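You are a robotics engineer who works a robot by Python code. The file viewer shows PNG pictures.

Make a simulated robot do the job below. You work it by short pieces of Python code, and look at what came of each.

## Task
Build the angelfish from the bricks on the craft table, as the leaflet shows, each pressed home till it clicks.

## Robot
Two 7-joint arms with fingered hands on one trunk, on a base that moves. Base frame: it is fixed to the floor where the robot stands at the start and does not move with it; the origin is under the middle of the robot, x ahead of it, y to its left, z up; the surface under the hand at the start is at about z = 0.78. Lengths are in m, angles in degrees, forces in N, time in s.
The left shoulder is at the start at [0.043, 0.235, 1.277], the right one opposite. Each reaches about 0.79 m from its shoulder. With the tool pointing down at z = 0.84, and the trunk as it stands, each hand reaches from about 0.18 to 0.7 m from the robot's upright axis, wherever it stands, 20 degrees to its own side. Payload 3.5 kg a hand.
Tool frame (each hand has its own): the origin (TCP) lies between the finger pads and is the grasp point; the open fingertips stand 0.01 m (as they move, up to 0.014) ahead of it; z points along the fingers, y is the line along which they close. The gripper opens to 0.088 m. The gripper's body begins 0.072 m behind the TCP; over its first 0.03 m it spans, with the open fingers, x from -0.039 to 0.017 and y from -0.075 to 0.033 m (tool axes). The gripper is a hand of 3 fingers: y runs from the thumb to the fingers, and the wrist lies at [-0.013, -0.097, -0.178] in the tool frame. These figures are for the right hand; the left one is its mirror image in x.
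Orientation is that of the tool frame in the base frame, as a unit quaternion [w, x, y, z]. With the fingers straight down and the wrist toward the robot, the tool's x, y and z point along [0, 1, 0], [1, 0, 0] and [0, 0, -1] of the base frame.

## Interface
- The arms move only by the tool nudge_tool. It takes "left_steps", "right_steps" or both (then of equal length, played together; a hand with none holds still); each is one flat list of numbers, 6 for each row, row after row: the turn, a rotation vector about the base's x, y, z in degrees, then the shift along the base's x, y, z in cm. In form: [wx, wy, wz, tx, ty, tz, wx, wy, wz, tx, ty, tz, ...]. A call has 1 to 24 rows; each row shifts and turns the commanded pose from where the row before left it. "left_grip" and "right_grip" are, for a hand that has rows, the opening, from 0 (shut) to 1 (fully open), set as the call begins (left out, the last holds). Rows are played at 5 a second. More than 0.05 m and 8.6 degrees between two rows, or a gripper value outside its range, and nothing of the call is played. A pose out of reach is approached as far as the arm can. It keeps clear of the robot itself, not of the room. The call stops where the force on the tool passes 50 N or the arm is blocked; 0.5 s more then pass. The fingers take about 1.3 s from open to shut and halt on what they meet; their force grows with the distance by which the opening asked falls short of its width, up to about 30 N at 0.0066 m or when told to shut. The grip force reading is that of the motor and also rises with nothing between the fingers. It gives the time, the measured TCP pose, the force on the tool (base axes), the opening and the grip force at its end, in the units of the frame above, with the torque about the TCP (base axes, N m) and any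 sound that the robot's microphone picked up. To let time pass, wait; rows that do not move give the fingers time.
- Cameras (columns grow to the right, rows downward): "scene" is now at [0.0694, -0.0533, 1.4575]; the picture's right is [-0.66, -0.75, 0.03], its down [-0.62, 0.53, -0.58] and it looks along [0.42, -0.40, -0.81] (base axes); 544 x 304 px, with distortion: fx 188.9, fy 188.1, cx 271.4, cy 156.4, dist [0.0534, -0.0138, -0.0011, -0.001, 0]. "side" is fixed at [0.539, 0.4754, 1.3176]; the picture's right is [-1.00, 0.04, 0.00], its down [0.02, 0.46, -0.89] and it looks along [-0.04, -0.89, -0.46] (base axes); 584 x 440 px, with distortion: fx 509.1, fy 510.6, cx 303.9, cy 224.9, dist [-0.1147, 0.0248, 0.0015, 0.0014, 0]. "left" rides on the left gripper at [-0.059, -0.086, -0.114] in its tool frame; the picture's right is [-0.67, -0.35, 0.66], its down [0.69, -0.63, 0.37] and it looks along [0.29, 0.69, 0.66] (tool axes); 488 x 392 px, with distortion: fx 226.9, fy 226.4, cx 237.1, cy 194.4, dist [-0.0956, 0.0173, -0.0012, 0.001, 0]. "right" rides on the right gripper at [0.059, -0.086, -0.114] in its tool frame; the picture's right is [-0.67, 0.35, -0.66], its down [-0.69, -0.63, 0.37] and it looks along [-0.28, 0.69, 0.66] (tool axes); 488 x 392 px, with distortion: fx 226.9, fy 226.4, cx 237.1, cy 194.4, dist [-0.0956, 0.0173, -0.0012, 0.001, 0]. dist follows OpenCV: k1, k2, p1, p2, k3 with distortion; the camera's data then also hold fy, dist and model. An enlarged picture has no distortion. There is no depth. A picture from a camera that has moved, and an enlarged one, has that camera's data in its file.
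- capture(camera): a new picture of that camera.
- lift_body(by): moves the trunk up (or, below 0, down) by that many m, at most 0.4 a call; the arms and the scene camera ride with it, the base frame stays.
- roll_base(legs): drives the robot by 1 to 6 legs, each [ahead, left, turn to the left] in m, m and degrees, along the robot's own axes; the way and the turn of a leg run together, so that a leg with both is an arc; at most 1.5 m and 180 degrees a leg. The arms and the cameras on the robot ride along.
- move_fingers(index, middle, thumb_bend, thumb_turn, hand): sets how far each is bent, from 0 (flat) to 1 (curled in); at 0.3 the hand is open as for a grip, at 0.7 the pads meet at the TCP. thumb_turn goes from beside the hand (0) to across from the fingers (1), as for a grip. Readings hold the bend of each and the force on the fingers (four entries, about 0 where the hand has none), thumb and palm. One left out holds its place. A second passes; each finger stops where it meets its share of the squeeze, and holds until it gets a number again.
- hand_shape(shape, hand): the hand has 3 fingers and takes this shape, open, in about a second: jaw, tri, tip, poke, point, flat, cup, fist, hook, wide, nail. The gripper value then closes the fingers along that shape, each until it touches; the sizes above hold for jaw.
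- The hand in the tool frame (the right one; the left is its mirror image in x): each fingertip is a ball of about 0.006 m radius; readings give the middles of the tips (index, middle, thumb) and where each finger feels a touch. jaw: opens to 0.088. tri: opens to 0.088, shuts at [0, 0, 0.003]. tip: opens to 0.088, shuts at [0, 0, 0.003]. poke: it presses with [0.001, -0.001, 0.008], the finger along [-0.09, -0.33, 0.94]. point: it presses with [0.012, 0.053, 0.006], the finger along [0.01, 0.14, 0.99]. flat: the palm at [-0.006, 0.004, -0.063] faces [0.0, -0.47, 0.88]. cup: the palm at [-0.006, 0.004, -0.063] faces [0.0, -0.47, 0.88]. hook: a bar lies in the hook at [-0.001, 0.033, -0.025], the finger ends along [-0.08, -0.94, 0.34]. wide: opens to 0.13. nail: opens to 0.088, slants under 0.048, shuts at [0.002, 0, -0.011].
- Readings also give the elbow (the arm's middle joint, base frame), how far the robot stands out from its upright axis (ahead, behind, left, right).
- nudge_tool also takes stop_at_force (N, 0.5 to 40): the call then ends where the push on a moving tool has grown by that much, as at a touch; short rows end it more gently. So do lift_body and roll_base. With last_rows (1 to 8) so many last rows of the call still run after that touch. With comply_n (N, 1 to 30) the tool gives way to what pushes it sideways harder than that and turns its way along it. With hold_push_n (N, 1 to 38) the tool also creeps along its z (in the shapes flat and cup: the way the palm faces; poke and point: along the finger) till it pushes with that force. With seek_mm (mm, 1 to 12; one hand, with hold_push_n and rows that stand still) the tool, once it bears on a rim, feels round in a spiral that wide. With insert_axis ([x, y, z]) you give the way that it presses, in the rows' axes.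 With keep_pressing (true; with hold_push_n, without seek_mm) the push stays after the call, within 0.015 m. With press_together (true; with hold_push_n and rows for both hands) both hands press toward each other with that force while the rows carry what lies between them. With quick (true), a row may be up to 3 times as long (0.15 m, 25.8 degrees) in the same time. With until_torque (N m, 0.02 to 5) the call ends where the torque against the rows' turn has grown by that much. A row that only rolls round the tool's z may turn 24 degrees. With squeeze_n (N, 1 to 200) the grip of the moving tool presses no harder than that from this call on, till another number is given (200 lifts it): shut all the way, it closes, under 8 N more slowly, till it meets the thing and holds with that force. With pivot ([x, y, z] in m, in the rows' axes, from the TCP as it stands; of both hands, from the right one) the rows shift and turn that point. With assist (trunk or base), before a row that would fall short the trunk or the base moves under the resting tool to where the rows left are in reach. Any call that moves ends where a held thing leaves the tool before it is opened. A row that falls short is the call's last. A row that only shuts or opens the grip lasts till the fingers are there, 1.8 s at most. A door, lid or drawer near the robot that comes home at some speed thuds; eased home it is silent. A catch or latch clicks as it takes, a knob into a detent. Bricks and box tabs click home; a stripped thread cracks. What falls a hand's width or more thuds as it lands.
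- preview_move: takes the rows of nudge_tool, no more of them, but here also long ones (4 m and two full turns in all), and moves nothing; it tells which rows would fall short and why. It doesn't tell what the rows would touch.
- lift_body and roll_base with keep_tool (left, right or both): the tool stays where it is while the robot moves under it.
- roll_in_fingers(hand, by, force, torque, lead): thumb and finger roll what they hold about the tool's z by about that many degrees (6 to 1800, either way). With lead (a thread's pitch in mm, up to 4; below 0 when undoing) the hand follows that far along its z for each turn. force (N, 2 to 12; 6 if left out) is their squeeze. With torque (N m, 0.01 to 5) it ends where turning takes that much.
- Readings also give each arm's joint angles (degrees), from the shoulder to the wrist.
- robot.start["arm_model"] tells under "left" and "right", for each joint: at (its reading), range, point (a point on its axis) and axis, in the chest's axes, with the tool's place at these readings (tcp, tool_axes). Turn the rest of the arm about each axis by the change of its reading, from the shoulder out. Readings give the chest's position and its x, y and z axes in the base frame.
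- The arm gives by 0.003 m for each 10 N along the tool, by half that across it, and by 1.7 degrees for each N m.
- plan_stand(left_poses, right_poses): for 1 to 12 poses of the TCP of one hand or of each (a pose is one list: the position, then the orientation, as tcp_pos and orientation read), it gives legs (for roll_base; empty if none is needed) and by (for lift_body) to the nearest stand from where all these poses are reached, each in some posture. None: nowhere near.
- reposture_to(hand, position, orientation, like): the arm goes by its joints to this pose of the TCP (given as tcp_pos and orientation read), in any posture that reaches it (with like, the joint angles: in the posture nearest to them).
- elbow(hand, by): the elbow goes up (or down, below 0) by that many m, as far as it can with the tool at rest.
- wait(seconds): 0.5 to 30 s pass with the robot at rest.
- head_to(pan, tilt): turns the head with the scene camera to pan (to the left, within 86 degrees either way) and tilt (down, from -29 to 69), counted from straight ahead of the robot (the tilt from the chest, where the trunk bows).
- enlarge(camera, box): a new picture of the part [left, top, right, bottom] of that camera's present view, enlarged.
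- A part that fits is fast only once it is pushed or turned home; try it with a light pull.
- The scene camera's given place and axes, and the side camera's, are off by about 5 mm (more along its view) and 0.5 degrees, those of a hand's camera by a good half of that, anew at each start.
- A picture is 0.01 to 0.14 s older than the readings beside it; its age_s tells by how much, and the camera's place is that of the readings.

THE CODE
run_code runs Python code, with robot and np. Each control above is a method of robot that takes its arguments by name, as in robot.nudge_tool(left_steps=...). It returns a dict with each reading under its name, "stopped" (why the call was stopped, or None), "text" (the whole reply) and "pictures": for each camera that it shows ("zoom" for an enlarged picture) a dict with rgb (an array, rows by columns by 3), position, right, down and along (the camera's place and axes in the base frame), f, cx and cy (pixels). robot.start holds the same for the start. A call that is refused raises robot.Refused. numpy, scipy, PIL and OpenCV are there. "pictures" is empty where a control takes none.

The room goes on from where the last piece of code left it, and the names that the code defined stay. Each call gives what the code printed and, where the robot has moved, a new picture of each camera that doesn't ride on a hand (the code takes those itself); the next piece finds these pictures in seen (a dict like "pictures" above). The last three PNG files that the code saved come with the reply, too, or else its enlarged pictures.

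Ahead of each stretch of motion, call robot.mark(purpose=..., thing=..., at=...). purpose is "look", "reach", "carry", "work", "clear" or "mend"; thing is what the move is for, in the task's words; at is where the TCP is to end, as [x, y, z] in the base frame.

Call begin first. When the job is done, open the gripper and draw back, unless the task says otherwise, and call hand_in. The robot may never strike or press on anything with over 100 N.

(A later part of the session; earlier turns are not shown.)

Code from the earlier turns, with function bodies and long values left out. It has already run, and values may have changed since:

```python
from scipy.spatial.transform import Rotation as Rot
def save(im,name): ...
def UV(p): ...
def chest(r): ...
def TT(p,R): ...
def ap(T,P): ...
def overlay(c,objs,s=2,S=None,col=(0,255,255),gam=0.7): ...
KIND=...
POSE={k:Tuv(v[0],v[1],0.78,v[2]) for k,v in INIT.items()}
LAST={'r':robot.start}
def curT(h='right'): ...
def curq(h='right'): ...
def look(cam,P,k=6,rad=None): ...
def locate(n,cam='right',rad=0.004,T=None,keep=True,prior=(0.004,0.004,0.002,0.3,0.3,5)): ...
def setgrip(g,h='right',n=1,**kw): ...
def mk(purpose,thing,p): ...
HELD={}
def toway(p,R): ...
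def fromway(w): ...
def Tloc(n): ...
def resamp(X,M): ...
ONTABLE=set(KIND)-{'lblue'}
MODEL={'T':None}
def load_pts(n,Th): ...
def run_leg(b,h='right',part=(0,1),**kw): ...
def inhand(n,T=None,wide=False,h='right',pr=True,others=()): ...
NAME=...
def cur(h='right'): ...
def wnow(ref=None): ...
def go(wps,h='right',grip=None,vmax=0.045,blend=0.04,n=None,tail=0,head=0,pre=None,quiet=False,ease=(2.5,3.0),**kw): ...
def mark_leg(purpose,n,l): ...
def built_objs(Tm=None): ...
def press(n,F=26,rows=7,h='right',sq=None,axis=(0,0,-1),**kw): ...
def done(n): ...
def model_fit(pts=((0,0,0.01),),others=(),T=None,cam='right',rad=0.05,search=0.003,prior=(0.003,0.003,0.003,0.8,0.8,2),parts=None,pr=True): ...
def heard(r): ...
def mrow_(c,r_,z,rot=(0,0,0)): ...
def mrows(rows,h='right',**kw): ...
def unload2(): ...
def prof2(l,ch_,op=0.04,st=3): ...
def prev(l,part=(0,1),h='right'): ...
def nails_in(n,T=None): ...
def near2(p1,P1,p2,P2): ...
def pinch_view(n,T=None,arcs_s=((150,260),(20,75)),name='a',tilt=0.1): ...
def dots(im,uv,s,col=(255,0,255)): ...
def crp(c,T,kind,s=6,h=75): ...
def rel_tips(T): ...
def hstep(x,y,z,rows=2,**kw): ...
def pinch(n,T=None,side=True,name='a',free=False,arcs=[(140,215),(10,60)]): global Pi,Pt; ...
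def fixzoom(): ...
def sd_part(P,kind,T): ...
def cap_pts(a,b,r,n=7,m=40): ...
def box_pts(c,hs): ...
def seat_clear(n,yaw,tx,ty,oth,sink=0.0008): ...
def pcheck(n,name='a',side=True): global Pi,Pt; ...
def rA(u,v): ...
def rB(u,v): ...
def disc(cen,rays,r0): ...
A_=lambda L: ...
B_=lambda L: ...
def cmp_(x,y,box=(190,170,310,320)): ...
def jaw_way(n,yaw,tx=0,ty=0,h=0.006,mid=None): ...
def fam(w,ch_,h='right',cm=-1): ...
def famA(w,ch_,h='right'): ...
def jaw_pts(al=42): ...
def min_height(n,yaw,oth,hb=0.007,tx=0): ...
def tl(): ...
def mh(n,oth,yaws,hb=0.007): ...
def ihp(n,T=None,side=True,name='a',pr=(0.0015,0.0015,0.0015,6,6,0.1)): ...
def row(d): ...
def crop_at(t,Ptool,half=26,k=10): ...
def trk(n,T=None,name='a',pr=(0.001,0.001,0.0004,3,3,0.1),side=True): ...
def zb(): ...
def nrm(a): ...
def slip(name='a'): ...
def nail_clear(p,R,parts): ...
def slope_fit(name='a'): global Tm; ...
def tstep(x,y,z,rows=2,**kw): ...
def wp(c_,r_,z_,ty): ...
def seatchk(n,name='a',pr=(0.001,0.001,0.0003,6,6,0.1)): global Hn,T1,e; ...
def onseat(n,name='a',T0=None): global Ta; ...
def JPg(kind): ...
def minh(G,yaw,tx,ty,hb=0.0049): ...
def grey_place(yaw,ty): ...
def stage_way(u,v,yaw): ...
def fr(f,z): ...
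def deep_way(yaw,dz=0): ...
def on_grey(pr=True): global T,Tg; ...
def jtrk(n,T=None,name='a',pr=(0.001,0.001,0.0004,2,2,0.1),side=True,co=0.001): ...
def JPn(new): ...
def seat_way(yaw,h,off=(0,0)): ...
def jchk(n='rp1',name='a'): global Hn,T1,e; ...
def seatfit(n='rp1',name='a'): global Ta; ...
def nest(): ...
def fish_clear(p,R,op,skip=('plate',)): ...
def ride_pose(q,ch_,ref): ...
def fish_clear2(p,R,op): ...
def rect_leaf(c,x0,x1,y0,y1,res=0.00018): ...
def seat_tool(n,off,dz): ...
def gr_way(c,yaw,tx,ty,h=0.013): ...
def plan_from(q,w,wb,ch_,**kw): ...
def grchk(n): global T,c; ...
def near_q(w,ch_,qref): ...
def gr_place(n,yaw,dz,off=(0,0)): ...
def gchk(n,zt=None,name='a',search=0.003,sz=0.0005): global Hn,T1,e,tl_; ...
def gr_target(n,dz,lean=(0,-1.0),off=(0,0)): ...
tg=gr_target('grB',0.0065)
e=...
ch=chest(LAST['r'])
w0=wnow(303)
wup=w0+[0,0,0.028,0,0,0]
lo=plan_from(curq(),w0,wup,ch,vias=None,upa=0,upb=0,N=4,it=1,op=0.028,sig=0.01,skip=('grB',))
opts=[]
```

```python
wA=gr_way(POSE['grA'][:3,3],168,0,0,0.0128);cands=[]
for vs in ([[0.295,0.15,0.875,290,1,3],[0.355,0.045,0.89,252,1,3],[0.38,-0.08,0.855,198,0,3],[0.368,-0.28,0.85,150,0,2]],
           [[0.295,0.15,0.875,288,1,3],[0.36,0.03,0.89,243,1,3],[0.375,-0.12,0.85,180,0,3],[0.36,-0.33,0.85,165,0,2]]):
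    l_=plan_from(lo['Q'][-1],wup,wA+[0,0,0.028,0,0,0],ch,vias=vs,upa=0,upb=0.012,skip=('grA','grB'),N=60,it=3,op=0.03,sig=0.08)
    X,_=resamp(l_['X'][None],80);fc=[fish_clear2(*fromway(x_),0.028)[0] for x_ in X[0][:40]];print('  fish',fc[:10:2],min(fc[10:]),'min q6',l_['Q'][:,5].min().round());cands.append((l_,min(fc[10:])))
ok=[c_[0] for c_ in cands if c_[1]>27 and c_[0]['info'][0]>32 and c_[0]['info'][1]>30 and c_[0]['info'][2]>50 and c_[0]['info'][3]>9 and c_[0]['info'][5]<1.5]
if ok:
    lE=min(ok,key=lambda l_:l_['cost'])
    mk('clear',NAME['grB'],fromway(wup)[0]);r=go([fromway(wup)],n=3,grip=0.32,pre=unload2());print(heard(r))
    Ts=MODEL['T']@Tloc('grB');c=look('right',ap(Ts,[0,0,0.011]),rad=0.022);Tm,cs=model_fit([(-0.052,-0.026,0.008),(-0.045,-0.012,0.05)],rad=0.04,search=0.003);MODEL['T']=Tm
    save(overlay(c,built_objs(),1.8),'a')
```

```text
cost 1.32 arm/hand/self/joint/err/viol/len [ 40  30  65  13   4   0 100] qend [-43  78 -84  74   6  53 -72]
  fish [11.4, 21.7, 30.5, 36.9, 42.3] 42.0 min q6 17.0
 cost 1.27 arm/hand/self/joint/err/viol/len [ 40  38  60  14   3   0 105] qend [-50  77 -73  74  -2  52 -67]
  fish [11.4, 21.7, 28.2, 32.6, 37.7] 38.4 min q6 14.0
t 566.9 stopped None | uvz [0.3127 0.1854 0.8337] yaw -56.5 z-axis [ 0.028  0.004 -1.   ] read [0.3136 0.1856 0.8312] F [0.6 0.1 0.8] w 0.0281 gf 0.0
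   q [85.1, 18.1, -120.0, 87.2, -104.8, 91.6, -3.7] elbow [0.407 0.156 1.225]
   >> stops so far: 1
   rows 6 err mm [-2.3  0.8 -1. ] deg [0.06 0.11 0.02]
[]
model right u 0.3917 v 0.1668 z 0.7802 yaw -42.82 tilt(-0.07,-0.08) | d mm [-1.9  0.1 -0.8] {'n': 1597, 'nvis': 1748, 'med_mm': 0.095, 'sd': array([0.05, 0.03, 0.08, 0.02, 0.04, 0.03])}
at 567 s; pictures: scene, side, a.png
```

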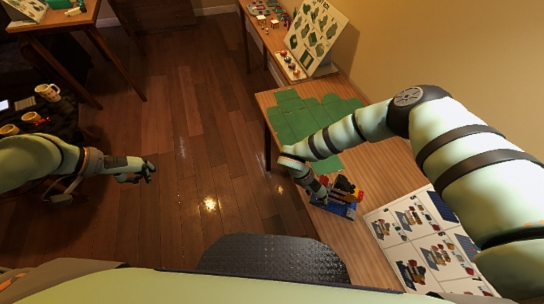

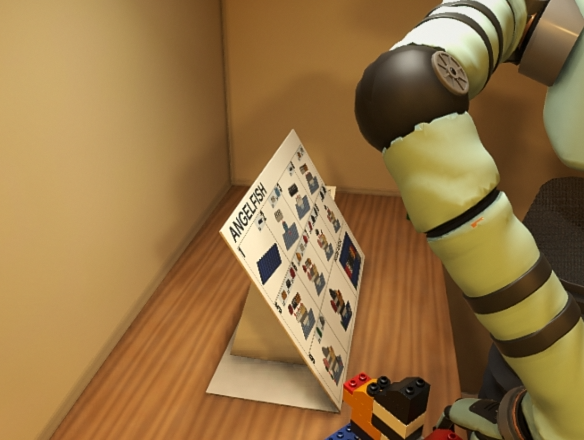

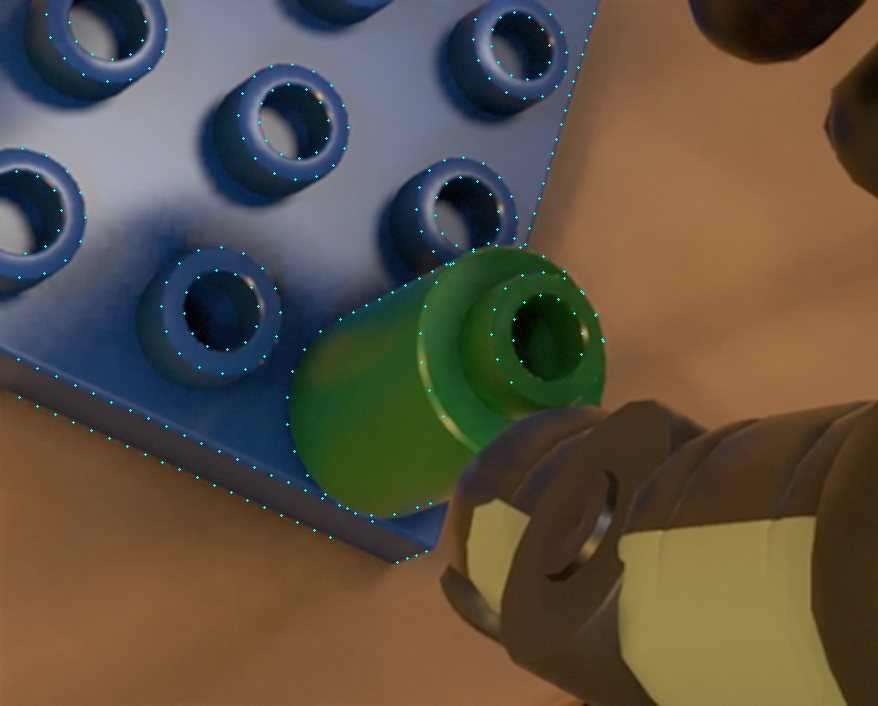

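```python
prev(lE)
mark_leg('reach','grA',lE);r=run_leg(lE,vmax=0.038,grip=0.38);print(heard(r),'pred',lE['Q'][-1].round())
T,c=locate('grA',rad=0.006);save(overlay(c,[(KIND['grA'],T)],1.8),'a')
```

```text
every row is in reach
right fingertips at the last pose, as now bent (base frame): [[0.207, -0.596, 0.821], [0.213, -0.582, 0.82], [0.247, -0.608, 0.822]]
t 575.1 stopped None | uvz [ 0.3419 -0.5431  0.8252] yaw 167.9 z-axis [-0. -0. -1.] read [ 0.3425 -0.544   0.8246] F [-0.1 -0.  -0.8] w 0.0334 gf 0.0
   q [-53.8, 76.4, -67.1, 74.6, -6.1, 51.0, -63.5] elbow [ 0.471 -0.385  1.236]
   >> stops so far: 1
   rows 31 err mm [ 0.8 -0.4 -0.5] deg [-0.    0.03 -0.11]
[] pred [-50.  77. -73.  74.  -2.  52. -67.]
grA right u 0.3460 v -0.5425 z 0.7794 yaw -7.46 tilt(0.06,0.03) | d mm [ 3.8 -0.9  0.1] {'n': 59, 'nvis': 60, 'med_mm': 0.067, 'sd': array([0.64, 0.48, 1.11, 0.27, 0.28, 5.  ])}
at 575 s; pictures: scene, side, a.png
```

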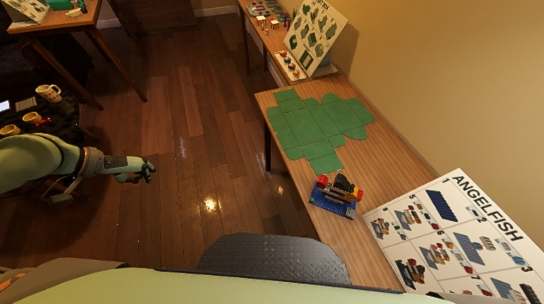

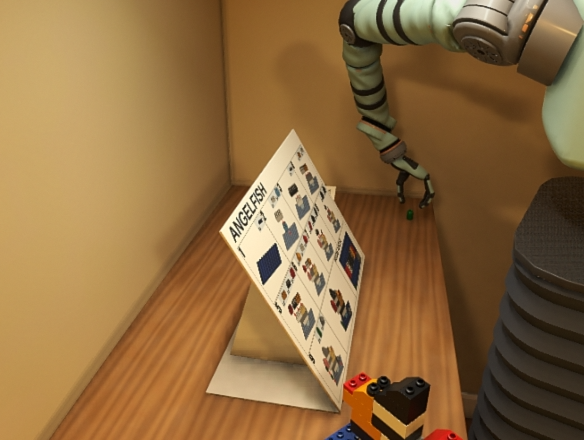

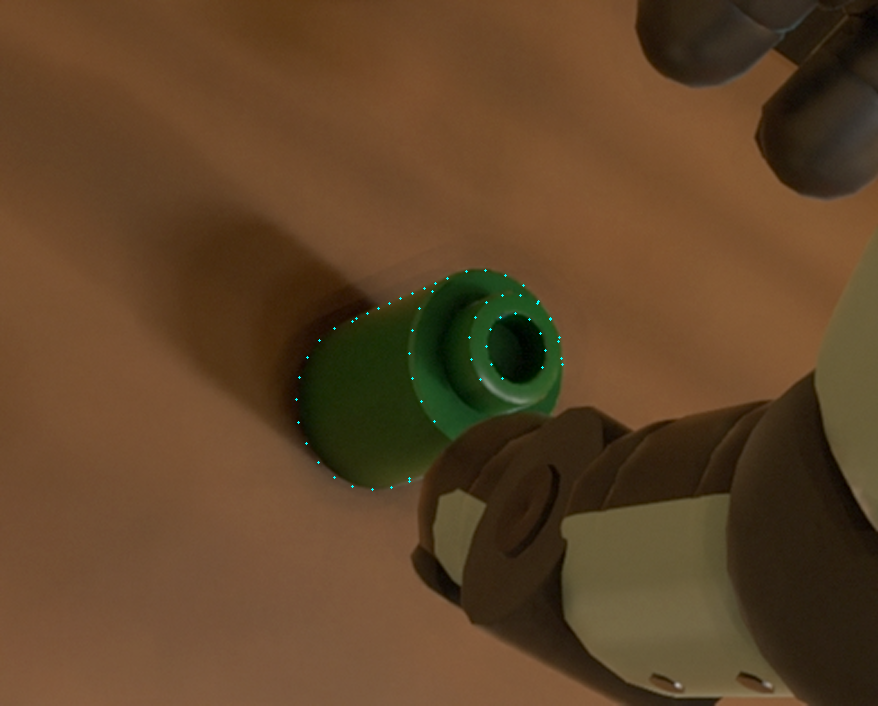

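```python
POSE['grA']=TT(T[:3,3],np.eye(3));GM=np.array([-0.0017,-0.0002,0.0055])
wA=gr_way(POSE['grA'][:3,3],168,0,0,0.0128);mk('reach',NAME['grA'],fromway(wA)[0])
r=go([fromway(wA+[0,0,0.018,0,0,0]),fromway(wA)],n=5,grip=0.3,blend=0.006);tl()
pa,hh=grchk('grA')
if abs(pa[0]+1.7)<1.4 and abs(pa[1]-0.0)<1.3 and 9.5<hh<14.5:
    r=setgrip(0.06,squeeze_n=7);tl();ONTABLE.discard('grA');H0=np.linalg.inv(curT())@POSE['grA'];print('before closing',(H0[:3,3]*1000).round(2));T,c=inhand('grA',POSE['grA']);save(overlay(c,[(KIND['grA'],T)],1.8),'a')
```

```text
t 576.6 stopped None | uvz [ 0.346  -0.5449  0.7973] yaw 167.9 z-axis [-0. -0. -1.] read [ 0.3474 -0.5443  0.7967] F [-0.5 -0.2 -0.2] w 0.0256 gf 0.1
   q [-49.3, 72.0, -68.8, 67.9, -9.1, 52.8, -60.8] elbow [ 0.462 -0.391  1.214]
   >> stops so far: 1
   rows 5 err mm [ 0.6 -0.8 -0.4] deg [-0.02  0.01 -0.06]
t 576.6 tips [[5.0, 18.0, 2.9], [-9.8, 18.9, 3.0], [-0.2, -19.3, 3.0]] ff [0.0, 0.0, 0.1] w 0.0256 gf 0.1 bend [0.59, 0.58, 0.6, 1.0] Fz -0.2
     touch [[0.0028, 0.0051, 0.0025], [-0.0065, 0.0057, 0.003], [-0.0001, -0.0067, 0.0024]] | None
grA right u 0.3452 v -0.5433 z 0.7797 yaw 9.40 tilt(0.05,0.01) | d mm [-0.8 -0.8  0.3] {'n': 63, 'nvis': 63, 'med_mm': 0.117, 'sd': array([0.42, 0.54, 0.71, 0.28, 0.28, 0.1 ])}
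axis at ball height (tool mm) [-1.37  1.14  5.5 ] grip height 12.1
t 577.9 stopped None | uvz [ 0.346  -0.5449  0.7974] yaw 167.9 z-axis [ 0. -0. -1.] read [ 0.3475 -0.5442  0.7968] F [ 0.  -0.5  1.4] w 0.0091 gf 5.1
   q [-49.3, 72.1, -68.8, 67.9, -9.1, 52.7, -60.8] elbow [ 0.462 -0.391  1.214]
   >> stops so far: 1
   tips [[0.0048, 0.0098, 0.0034], [-0.0089, 0.0096, 0.0028], [0.0001, -0.0129, 0.0017]] ff [3.1, 2.4, 0.0, 0.0, 4.9, 0.1]
t 577.9 tips [[4.8, 9.8, 3.4], [-8.9, 9.6, 2.8], [0.1, -12.9, 1.7]] ff [3.1, 2.4, 4.9] w 0.0091 gf 5.1 bend [0.66, 0.66, 0.65, 1.0] Fz 1.4
     touch [[0.0036, 0.0052, 0.0024], [-0.0069, 0.0062, 0.0019], [-0.0016, -0.0069, 0.0032]] | None
before closing [-1.4   1.19 17.67]
held grA u 0.3477 v -0.5438 z 0.7801 yaw -10.60 tilt(-0.12,0.77) in tool mm [-1.42 -1.36 17.26] x-axis [-0.025 -1.    -0.004] z [-0.012  0.005 -1.   ] {'n': 42, 'nvis': 43, 'med_mm': 0.046, 'sd': array([1.12, 0.66, 1.35, 0.81, 1.1 , 8.  ])}
at 578 s; pictures: scene, side, a.png
```

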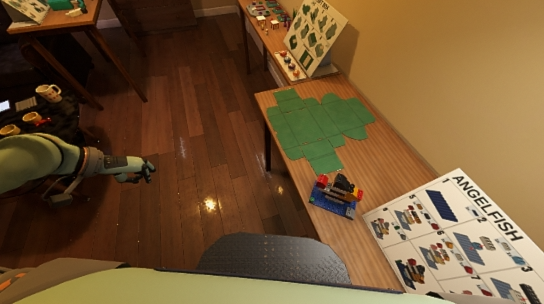

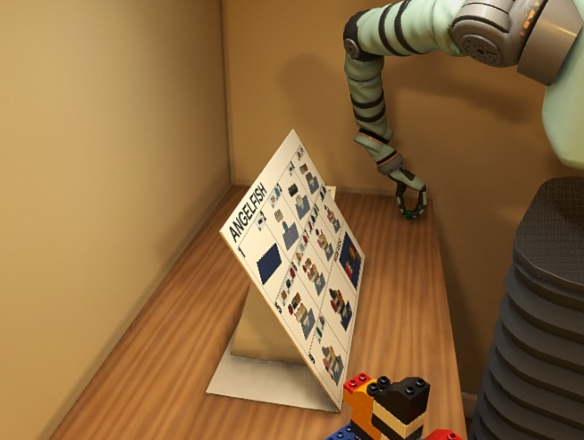

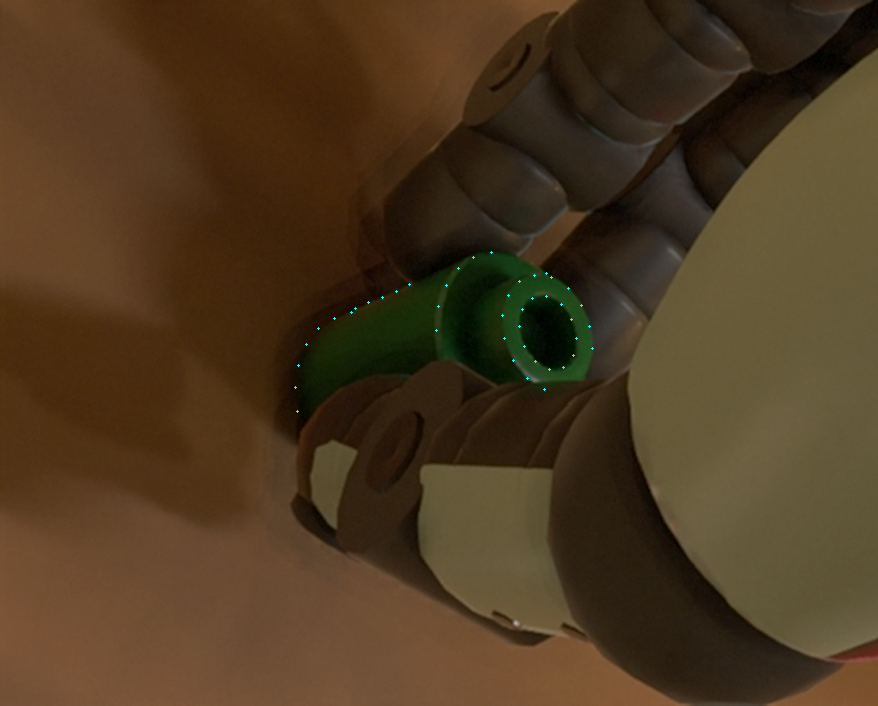

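```python
ch=chest(LAST['r']);pw=gr_place('grA',303,0.016,(0,-0.003));pw[5]+=1.0;print(pw.round(3));cands=[]
for vs in ([[0.36,-0.33,0.85,165,0,2],[0.375,-0.12,0.85,180,0,3],[0.36,0.03,0.89,243,1,3],[0.295,0.15,0.88,288,1,3]],
           [[0.365,-0.33,0.86,168,0,2],[0.38,-0.15,0.85,178,0,3],[0.36,0.03,0.89,245,1,3],[0.295,0.15,0.88,288,1,3]]):
    l_=plan_from(curq(),wnow(168),pw,ch,vias=vs,upa=0.025,upb=0.012,skip=('grA',),load=load_pts('grA',HELD['grA']),N=80,it=4,op=0.02,endm=0.01,sig=0.1)
    X,_=resamp(l_['X'][None],80);fc=[fish_clear2(*fromway(x_),0.016)[0] for x_ in X[0][40:]];print('  fish',min(fc[:30]),fc[30::2],'min q6',l_['Q'][:,5].min().round());cands.append((l_,min(fc[:30])))
ok=[c_[0] for c_ in cands if c_[1]>27 and c_[0]['info'][0]>32 and c_[0]['info'][1]>30 and c_[0]['info'][2]>50 and c_[0]['info'][3]>9 and c_[0]['info'][5]<1.5]
if ok:
    lF=min(ok,key=lambda l_:l_['cost']);prof2(lF,ch,0.02,st=5);prev(lF)
```

```text
[  0.312   0.184   0.839 302.721  -0.234   0.402]
 cost 1.23 arm/hand/self/joint/err/viol/len [ 37  30  70  14   3   0 106] qend [  79   22 -111   88 -115  101   -8]
  fish 43.3 [56.7, 49.0, 39.2, 27.9, 15.3] min q6 19.0
 cost 1.27 arm/hand/self/joint/err/viol/len [ 35  34  63  14   3   0 107] qend [  79   22 -110   88 -116  102   -8]
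  fish 44.5 [44.1, 40.2, 35.5, 27.1, 15.7] min q6 19.0
0 [  0.35  -0.54   0.8  167.94   0.02   0.03] [-49  72 -69  68  -9  53 -60] 77 38 298 17
5 [  0.35  -0.47   0.83 176.37  -1.52   1.48] [-46  87 -71  94  -9  34 -51] 98 100 255 20
10 [  0.36  -0.37   0.84 186.76  -3.56   2.93] [-14  99 -93 117 -39  19  -8] 37 57 198 27
15 [  0.37  -0.24   0.85 193.47  -5.09   2.55] [  18   99 -104  128  -83   31   41] 37 33 155 16
20 [  0.37  -0.12   0.86 211.39  -4.87   1.52] [ 38  87 -98 130 -99  57  53] 57 33 112 14
25 [  0.37  -0.05   0.87 236.09  -3.68   1.97] [  52   72  -99  127 -109   78   46] 83 57 93 17
30 [  0.36  -0.     0.88 260.02  -2.37   2.79] [  64   58 -104  124 -115   91   35] 102 99 76 20
35 [  0.34   0.05   0.88 281.74  -1.03   3.73] [  74   45 -108  120 -119   99   24] 123 138 70 24
40 [  0.31   0.12   0.88 300.06   0.29   4.36] [  81   30 -110  109 -120  102   10] 167 164 87 35
45 [  0.31   0.18   0.84 302.72  -0.23   0.4 ] [  79   22 -111   88 -115  101   -8] 178 169 142 36
every row is in reach
right fingertips at the last pose, as now bent (base frame): [[0.35, 0.112, 0.834], [0.337, 0.107, 0.835], [0.337, 0.131, 0.836]]
at 578 s; pictures: scene, side
```

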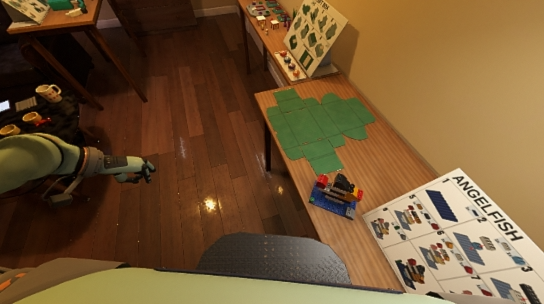

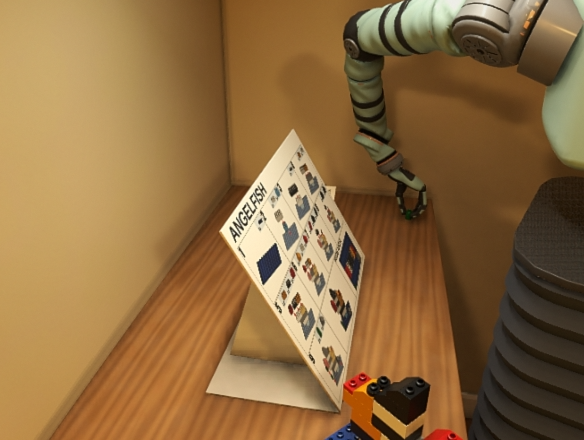

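```python
print(fish_clear2(*fromway(pw),0.016))
mk('carry',NAME['grA'],fromway(pw)[0]);r=run_leg(lF,vmax=0.034);print(heard(r));tl()
e=gchk('grA',zt=0.0175,search=0.004)
```

```text
(13.9, 'redS', [0.0, -35.0, -70.0, 17.0])
t 586.4 stopped None | uvz [0.3114 0.1851 0.8381] yaw -57.3 z-axis [ 0.011 -0.002 -1.   ] read [0.3113 0.1852 0.8369] F [ 0.3 -0.5 -0.6] w 0.0074 gf 7.0
   q [82.1, 21.5, -113.9, 88.8, -111.2, 98.1, -5.5] elbow [0.428 0.145 1.212]
   >> stops so far: 1
   rows 34 err mm [-0.3  1.2 -0.8] deg [-0.13 -0.16  0.  ]
[]
t 586.4 tips [[4.8, 8.4, 3.0], [-9.6, 10.2, 2.6], [0.5, -10.9, 3.7]] ff [3.2, 4.2, 6.1] w 0.0074 gf 7.0 bend [0.68, 0.66, 0.67, 1.0] Fz -0.6
     touch [[0.0014, 0.0058, 0.0031], [-0.0077, 0.0062, 0.0026], [-0.0017, -0.0071, 0.0037]] | None
held [-2.76 -1.65 17.48] axis [ 0.007  0.024 -1.   ] 32 36 0.047
model right u 0.3920 v 0.1675 z 0.7790 yaw -42.90 tilt(0.09,-0.35) | d mm [ 0.3  0.8 -1.2] {'n': 1620, 'nvis': 1683, 'med_mm': 0.106, 'sd': array([0.04, 0.03, 0.08, 0.02, 0.02, 0.03])}
off seat [-1.35 -4.09 15.82] lean to col,row [ 0.6 -0.1] hand-fish (14.4, 'redS', [-3.0, 20.0, -68.0, 20.0])
at 586 s; pictures: scene, side, a.png
```

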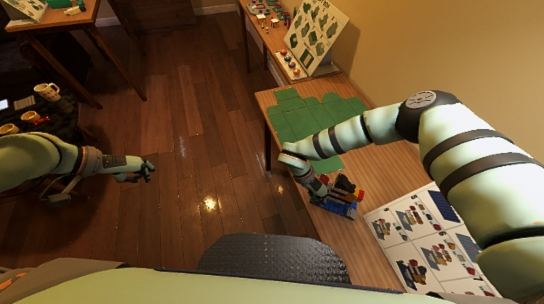

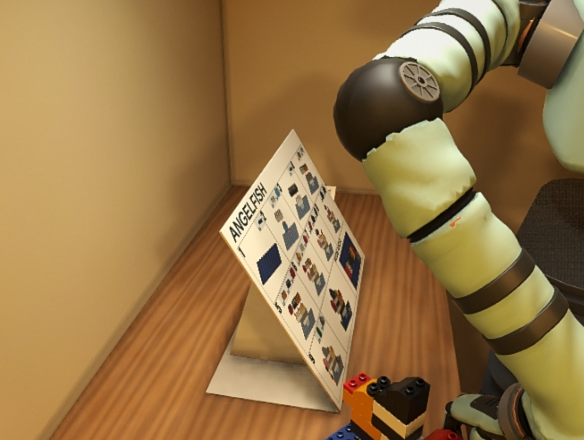

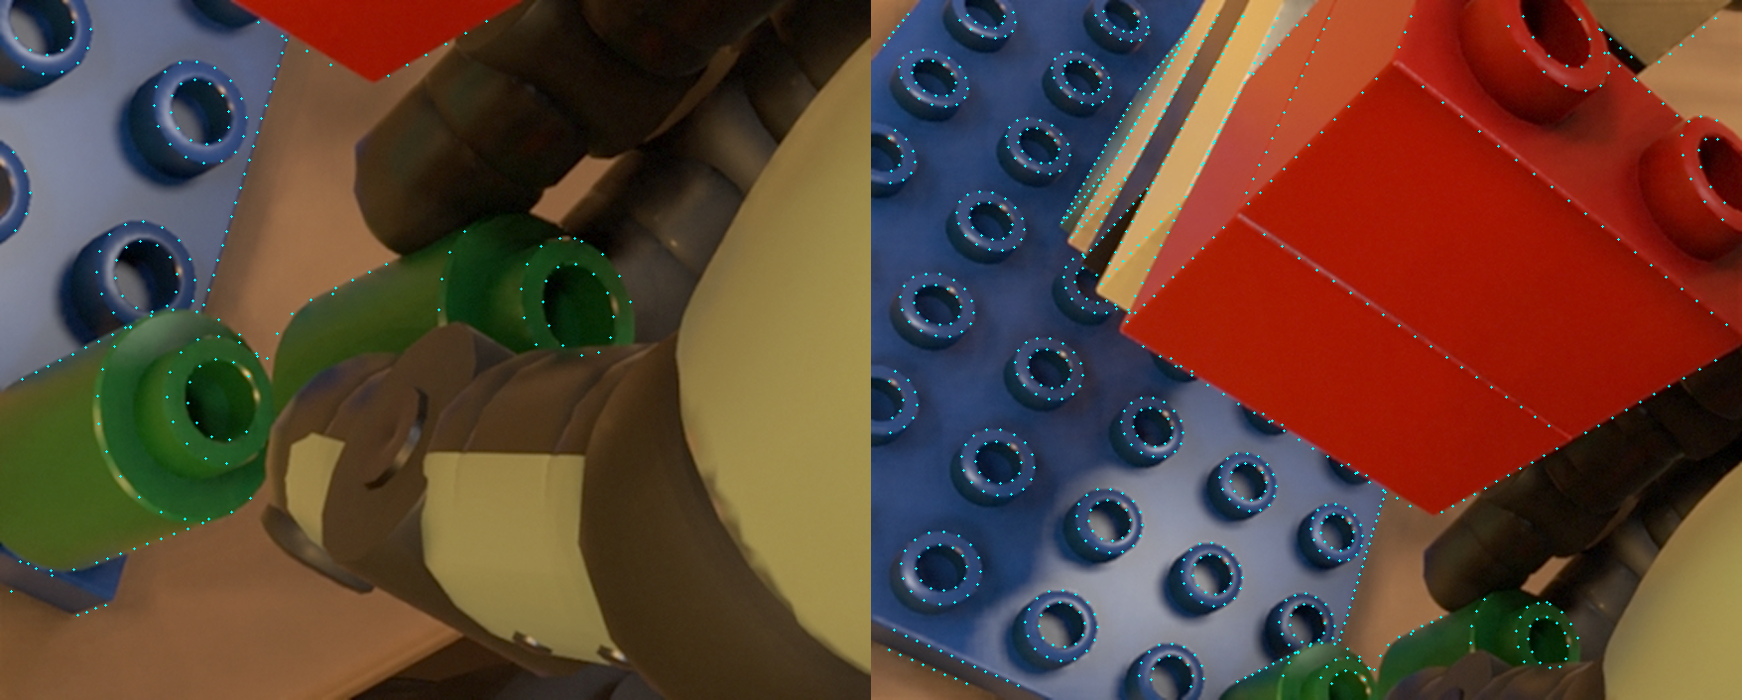

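```python
for dz in (0.006,0.0):
    tg=gr_target('grA',dz,lean=(0.3,-1.0));print(toway(*tg).round(3),fish_clear2(*tg,0.016))
tg=gr_target('grA',0.0062,lean=(0.3,-1.0))
if fish_clear2(*gr_target('grA',0,lean=(0.3,-1.0)),0.016)[0]>4:
    mk('carry',NAME['grA'],tg[0]);r=go([gr_target('grA',0.011,lean=(0.3,-1.0)),tg],n=4,blend=0.003);print(heard(r));tl();e=gchk('grA',zt=0.0175)
```

```text
[  0.315   0.187   0.828 -57.299  -0.469   1.38 ] (7.5, 'redS', [-8.0, -10.0, -85.0, 24.0])
[  0.315   0.187   0.822 -57.299  -0.469   1.38 ] (5.7, 'redS', [-8.0, -10.0, -85.0, 24.0])
t 587.5 stopped None | uvz [0.3134 0.1876 0.8274] yaw -57.3 z-axis [ 0.027  0.008 -1.   ] read [0.3143 0.1874 0.8282] F [0.  0.4 0.9] w 0.0074 gf 7.1
   q [81.1, 20.4, -114.7, 87.0, -112.0, 97.5, -5.0] elbow [0.425 0.146 1.201]
   >> stops so far: 1
   rows 4 err mm [-1.5  0.5 -1.1] deg [ 0.12 -0.11 -0.02]
[]
t 587.5 tips [[4.8, 8.4, 3.0], [-9.6, 10.2, 2.6], [0.5, -10.9, 3.7]] ff [3.2, 4.2, 6.1] w 0.0074 gf 7.1 bend [0.68, 0.66, 0.67, 1.0] Fz 0.9
     touch [[0.003, 0.0063, 0.0031], [-0.0082, 0.0065, 0.0023], [-0.0015, -0.007, 0.003]] | None
held [-2.91 -1.46 17.5 ] axis [ 0.011  0.017 -1.   ] 34 36 0.068
model right u 0.3915 v 0.1682 z 0.7785 yaw -42.83 tilt(0.05,-0.38) | d mm [-0.5  0.7 -0.4] {'n': 1648, 'nvis': 1707, 'med_mm': 0.107, 'sd': array([0.04, 0.03, 0.08, 0.02, 0.02, 0.03])}
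off seat [-0.56 -0.82  5.52] lean to col,row [ 0.  -0.8] hand-fish (8.1, 'redS', [-8.0, -10.0, -85.0, 24.0])
at 588 s; pictures: scene, side, a.png
```

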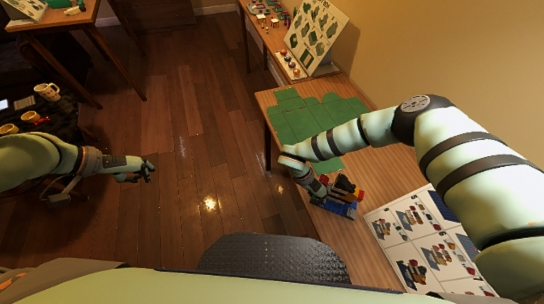

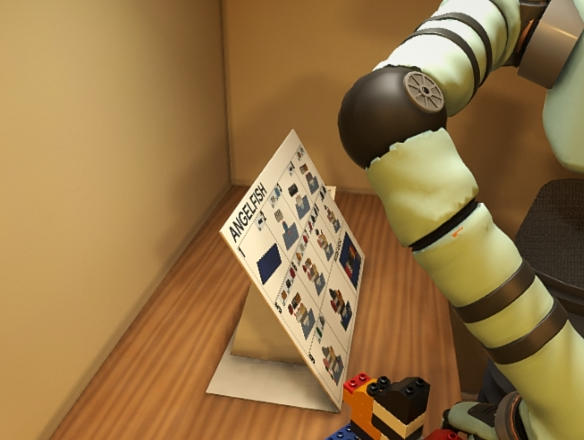

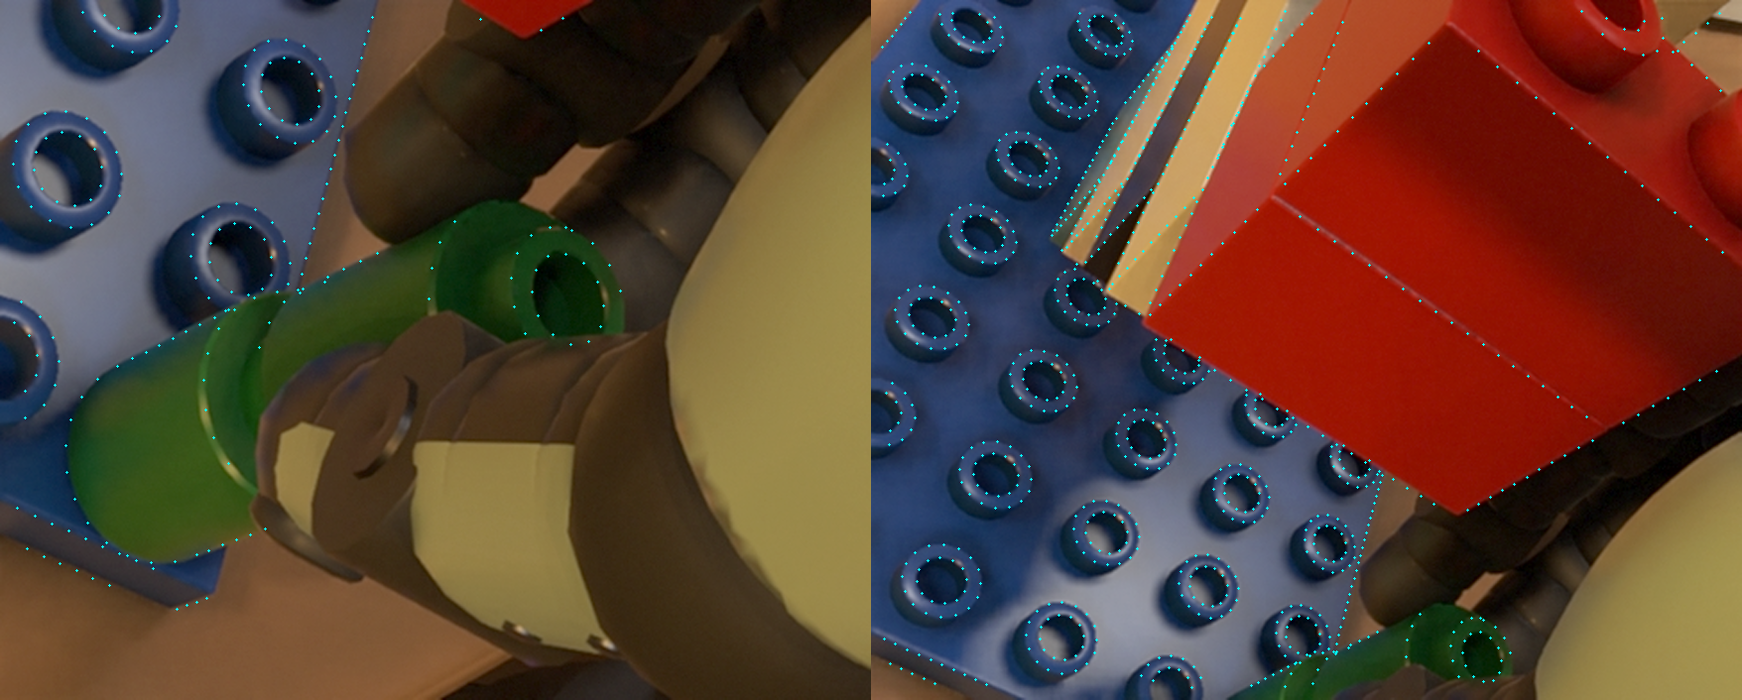

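```python
mk('carry',NAME['grA'],cur()[0])
r=mrows([mrow_(0.5,0.7,-0.3)]);e=gchk('grA',zt=0.0175,search=0.0015)
if np.linalg.norm(e[:2])<0.0007:
    r=press('grA',7,rows=9,comply_n=1);print('HEARD',heard(r));e=gchk('grA',search=0.0015,sz=0.001)
```

```text
t 587.8 stopped None | uvz [0.3134 0.1876 0.8274] yaw -57.3 z-axis [ 0.026  0.008 -1.   ] read [0.3144 0.1873 0.8282] F [-0.1 -0.   0. ] w 0.0074 gf 7.1
   q [81.1, 20.4, -114.7, 87.0, -112.1, 97.5, -5.0] elbow [0.425 0.146 1.201]
   >> stops so far: 1
held [-2.91 -1.36 17.5 ] axis [ 0.012  0.013 -1.   ] 36 36 0.067
model right u 0.3915 v 0.1682 z 0.7785 yaw -42.83 tilt(0.05,-0.38) | d mm [-0.  0. -0.] {'n': 1646, 'nvis': 1699, 'med_mm': 0.106, 'sd': array([0.04, 0.03, 0.08, 0.02, 0.02, 0.03])}
off seat [-0.41 -0.77  5.54] lean to col,row [-0.2 -0.7] hand-fish (8.1, 'redS', [-8.0, -10.0, -85.0, 24.0])
at 588 s; pictures: scene, side, a.png
```

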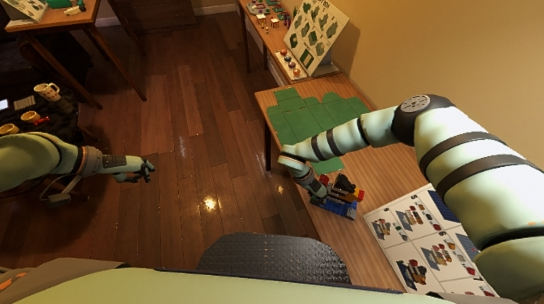

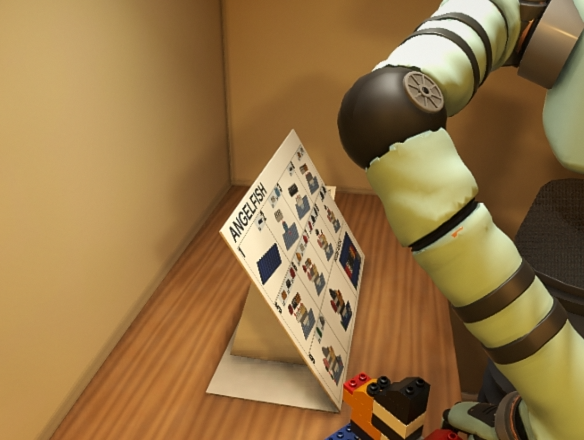

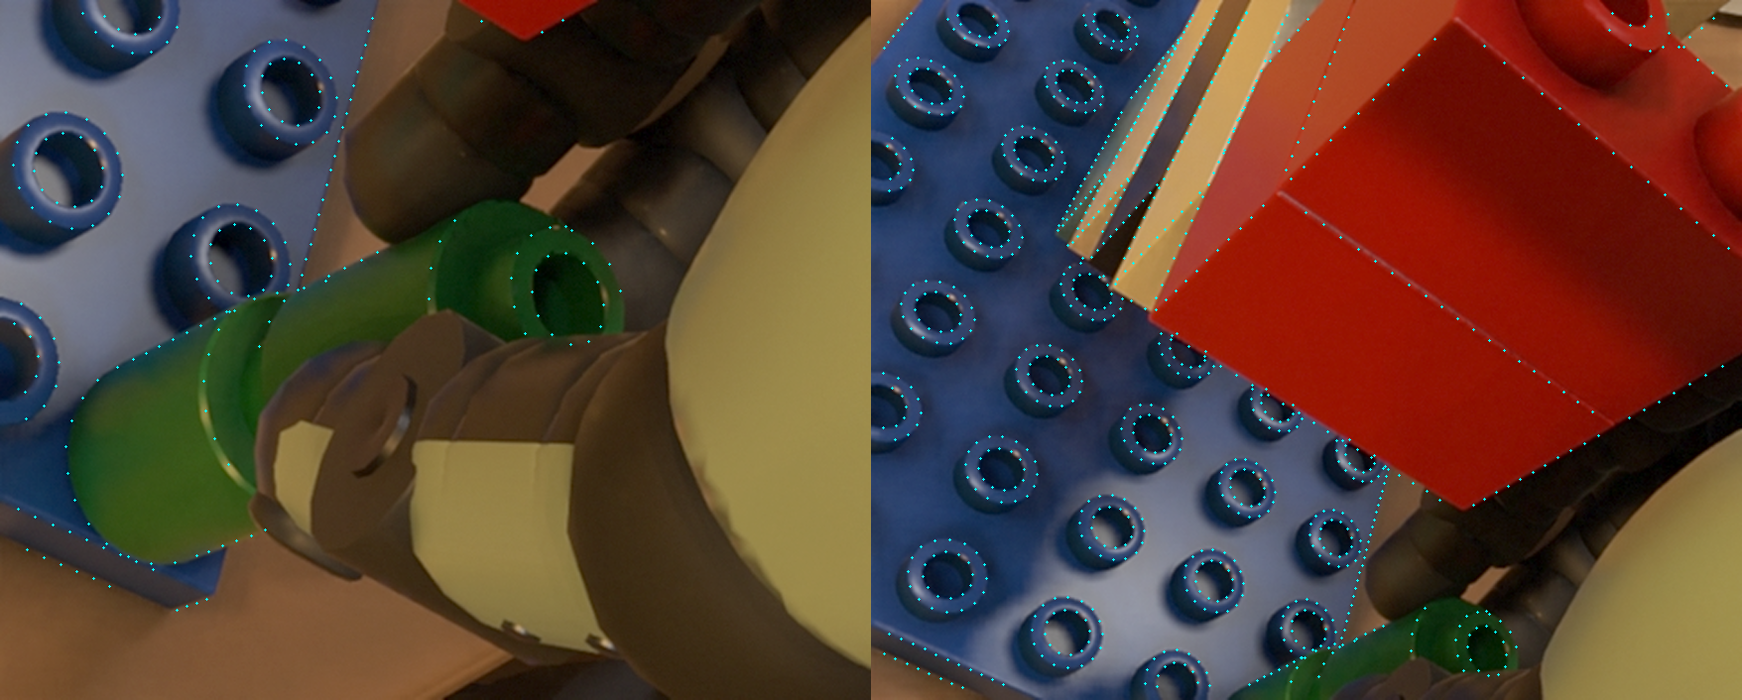

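```python
mk('carry',NAME['grA'],cur()[0])
r=mrows([mrow_(0.2,0.3,-0.4),mrow_(0,0,0)]);e=gchk('grA',zt=0.0175,search=0.0015)
if np.linalg.norm(e[:2])<0.00075:
    r=press('grA',7,rows=9,comply_n=1);print('HEARD',heard(r));e=gchk('grA',search=0.0015,sz=0.001)
```

```text
t 588.3 stopped None | uvz [0.3164 0.186  0.8285] yaw -57.3 z-axis [ 0.026  0.007 -1.   ] read [0.3159 0.1887 0.8269] F [ 0.1  0.2 -0.9] w 0.0075 gf 7.0
   q [81.1, 20.5, -114.7, 86.9, -112.0, 97.4, -5.2] elbow [0.426 0.144 1.202]
   >> stops so far: 1
held [-2.66 -1.42 17.5 ] axis [ 0.019  0.029 -0.999] 35 37 0.051
model right u 0.3930 v 0.1661 z 0.7798 yaw -42.76 tilt(0.08,-0.34) | d mm [ 1.5 -2.2  1.3] {'n': 1580, 'nvis': 1634, 'med_mm': 0.111, 'sd': array([0.04, 0.04, 0.08, 0.02, 0.02, 0.03])}
off seat [0.28 0.88 5.32] lean to col,row [ 0.8 -0.5] hand-fish (6.6, 'redS', [-8.0, -10.0, -85.0, 24.0])
at 588 s; pictures: scene, side, a.png
```

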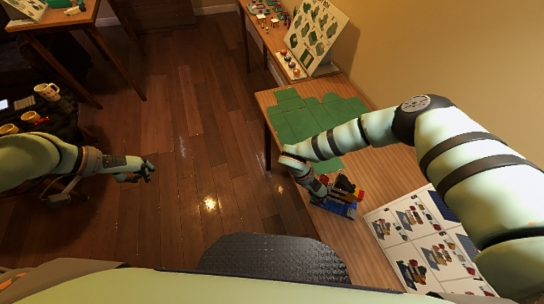

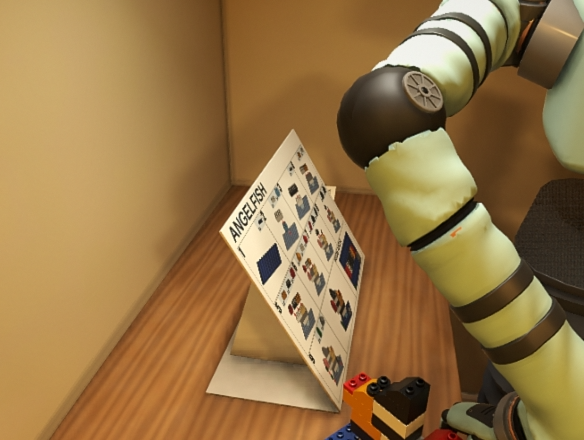

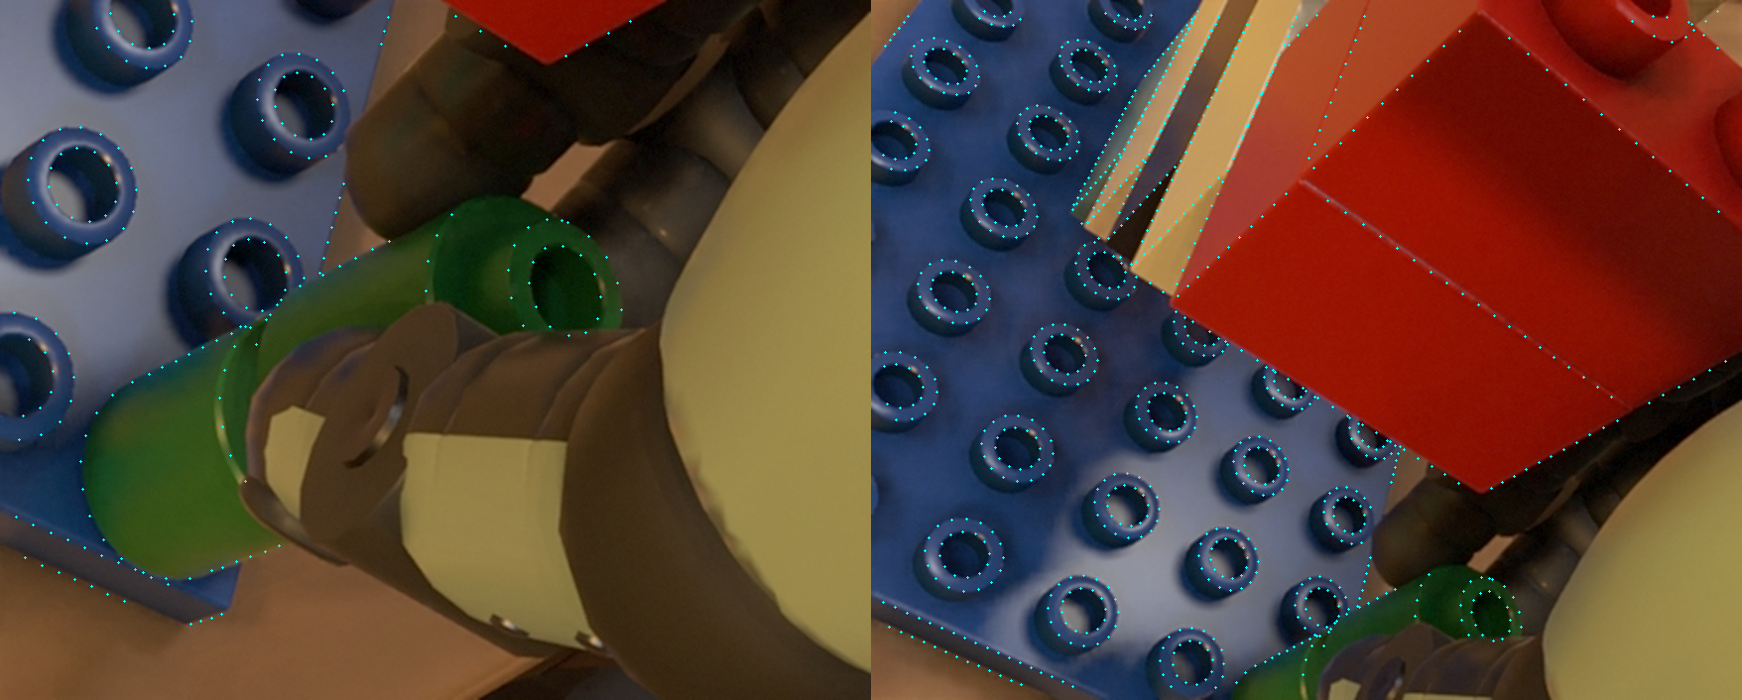

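```python
mk('work',NAME['grA'],cur()[0]-[0,0,0.005])
r=mrows([mrow_(-0.15,-0.7,0)]+[mrow_(0,0,0)]*9,hold_push_n=7,insert_axis=[0,0,-1],comply_n=1);tl();print('HEARD',heard(r),LAST['r'].get('right_mean force'));e=gchk('grA',search=0.002,sz=0.001)
```

```text
t 590.8 stopped None | uvz [0.3144 0.186  0.8219] yaw -57.4 z-axis [ 0.025  0.007 -1.   ] read [0.3155 0.1867 0.8205] F [0.7 1.6 6.2] w 0.0083 gf 7.0
   q [80.4, 19.9, -115.0, 85.8, -112.2, 97.1, -5.3] elbow [0.419 0.145 1.197]
   >> heard: click | stops so far: 1
t 590.8 tips [[4.8, 7.7, 3.7], [-9.0, 9.4, 3.0], [-0.5, -10.9, 1.8]] ff [5.2, 4.2, 7.7] w 0.0083 gf 7.0 bend [0.68, 0.66, 0.66, 1.0] Fz 6.2
     touch [[0.0024, 0.0059, 0.0026], [-0.0069, 0.0073, 0.0029], [-0.0003, -0.008, 0.0014]] | None
HEARD ['heard: click'] [0.75, 0.56, 4.46]
held [-2.92 -1.22 17.32] axis [ 0.004  0.023 -1.   ] 35 36 0.071
model right u 0.3916 v 0.1665 z 0.7791 yaw -42.68 tilt(0.11,-0.31) | d mm [-1.4  0.4 -0.7] {'n': 1738, 'nvis': 1832, 'med_mm': 0.11, 'sd': array([0.04, 0.03, 0.07, 0.02, 0.02, 0.03])}
off seat [ 0.22 -0.04 -0.5 ] lean to col,row [ 0.2 -1.2] hand-fish (5.4, 'redS', [-8.0, -10.0, -85.0, 24.0])
at 591 s; pictures: scene, side, a.png
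```

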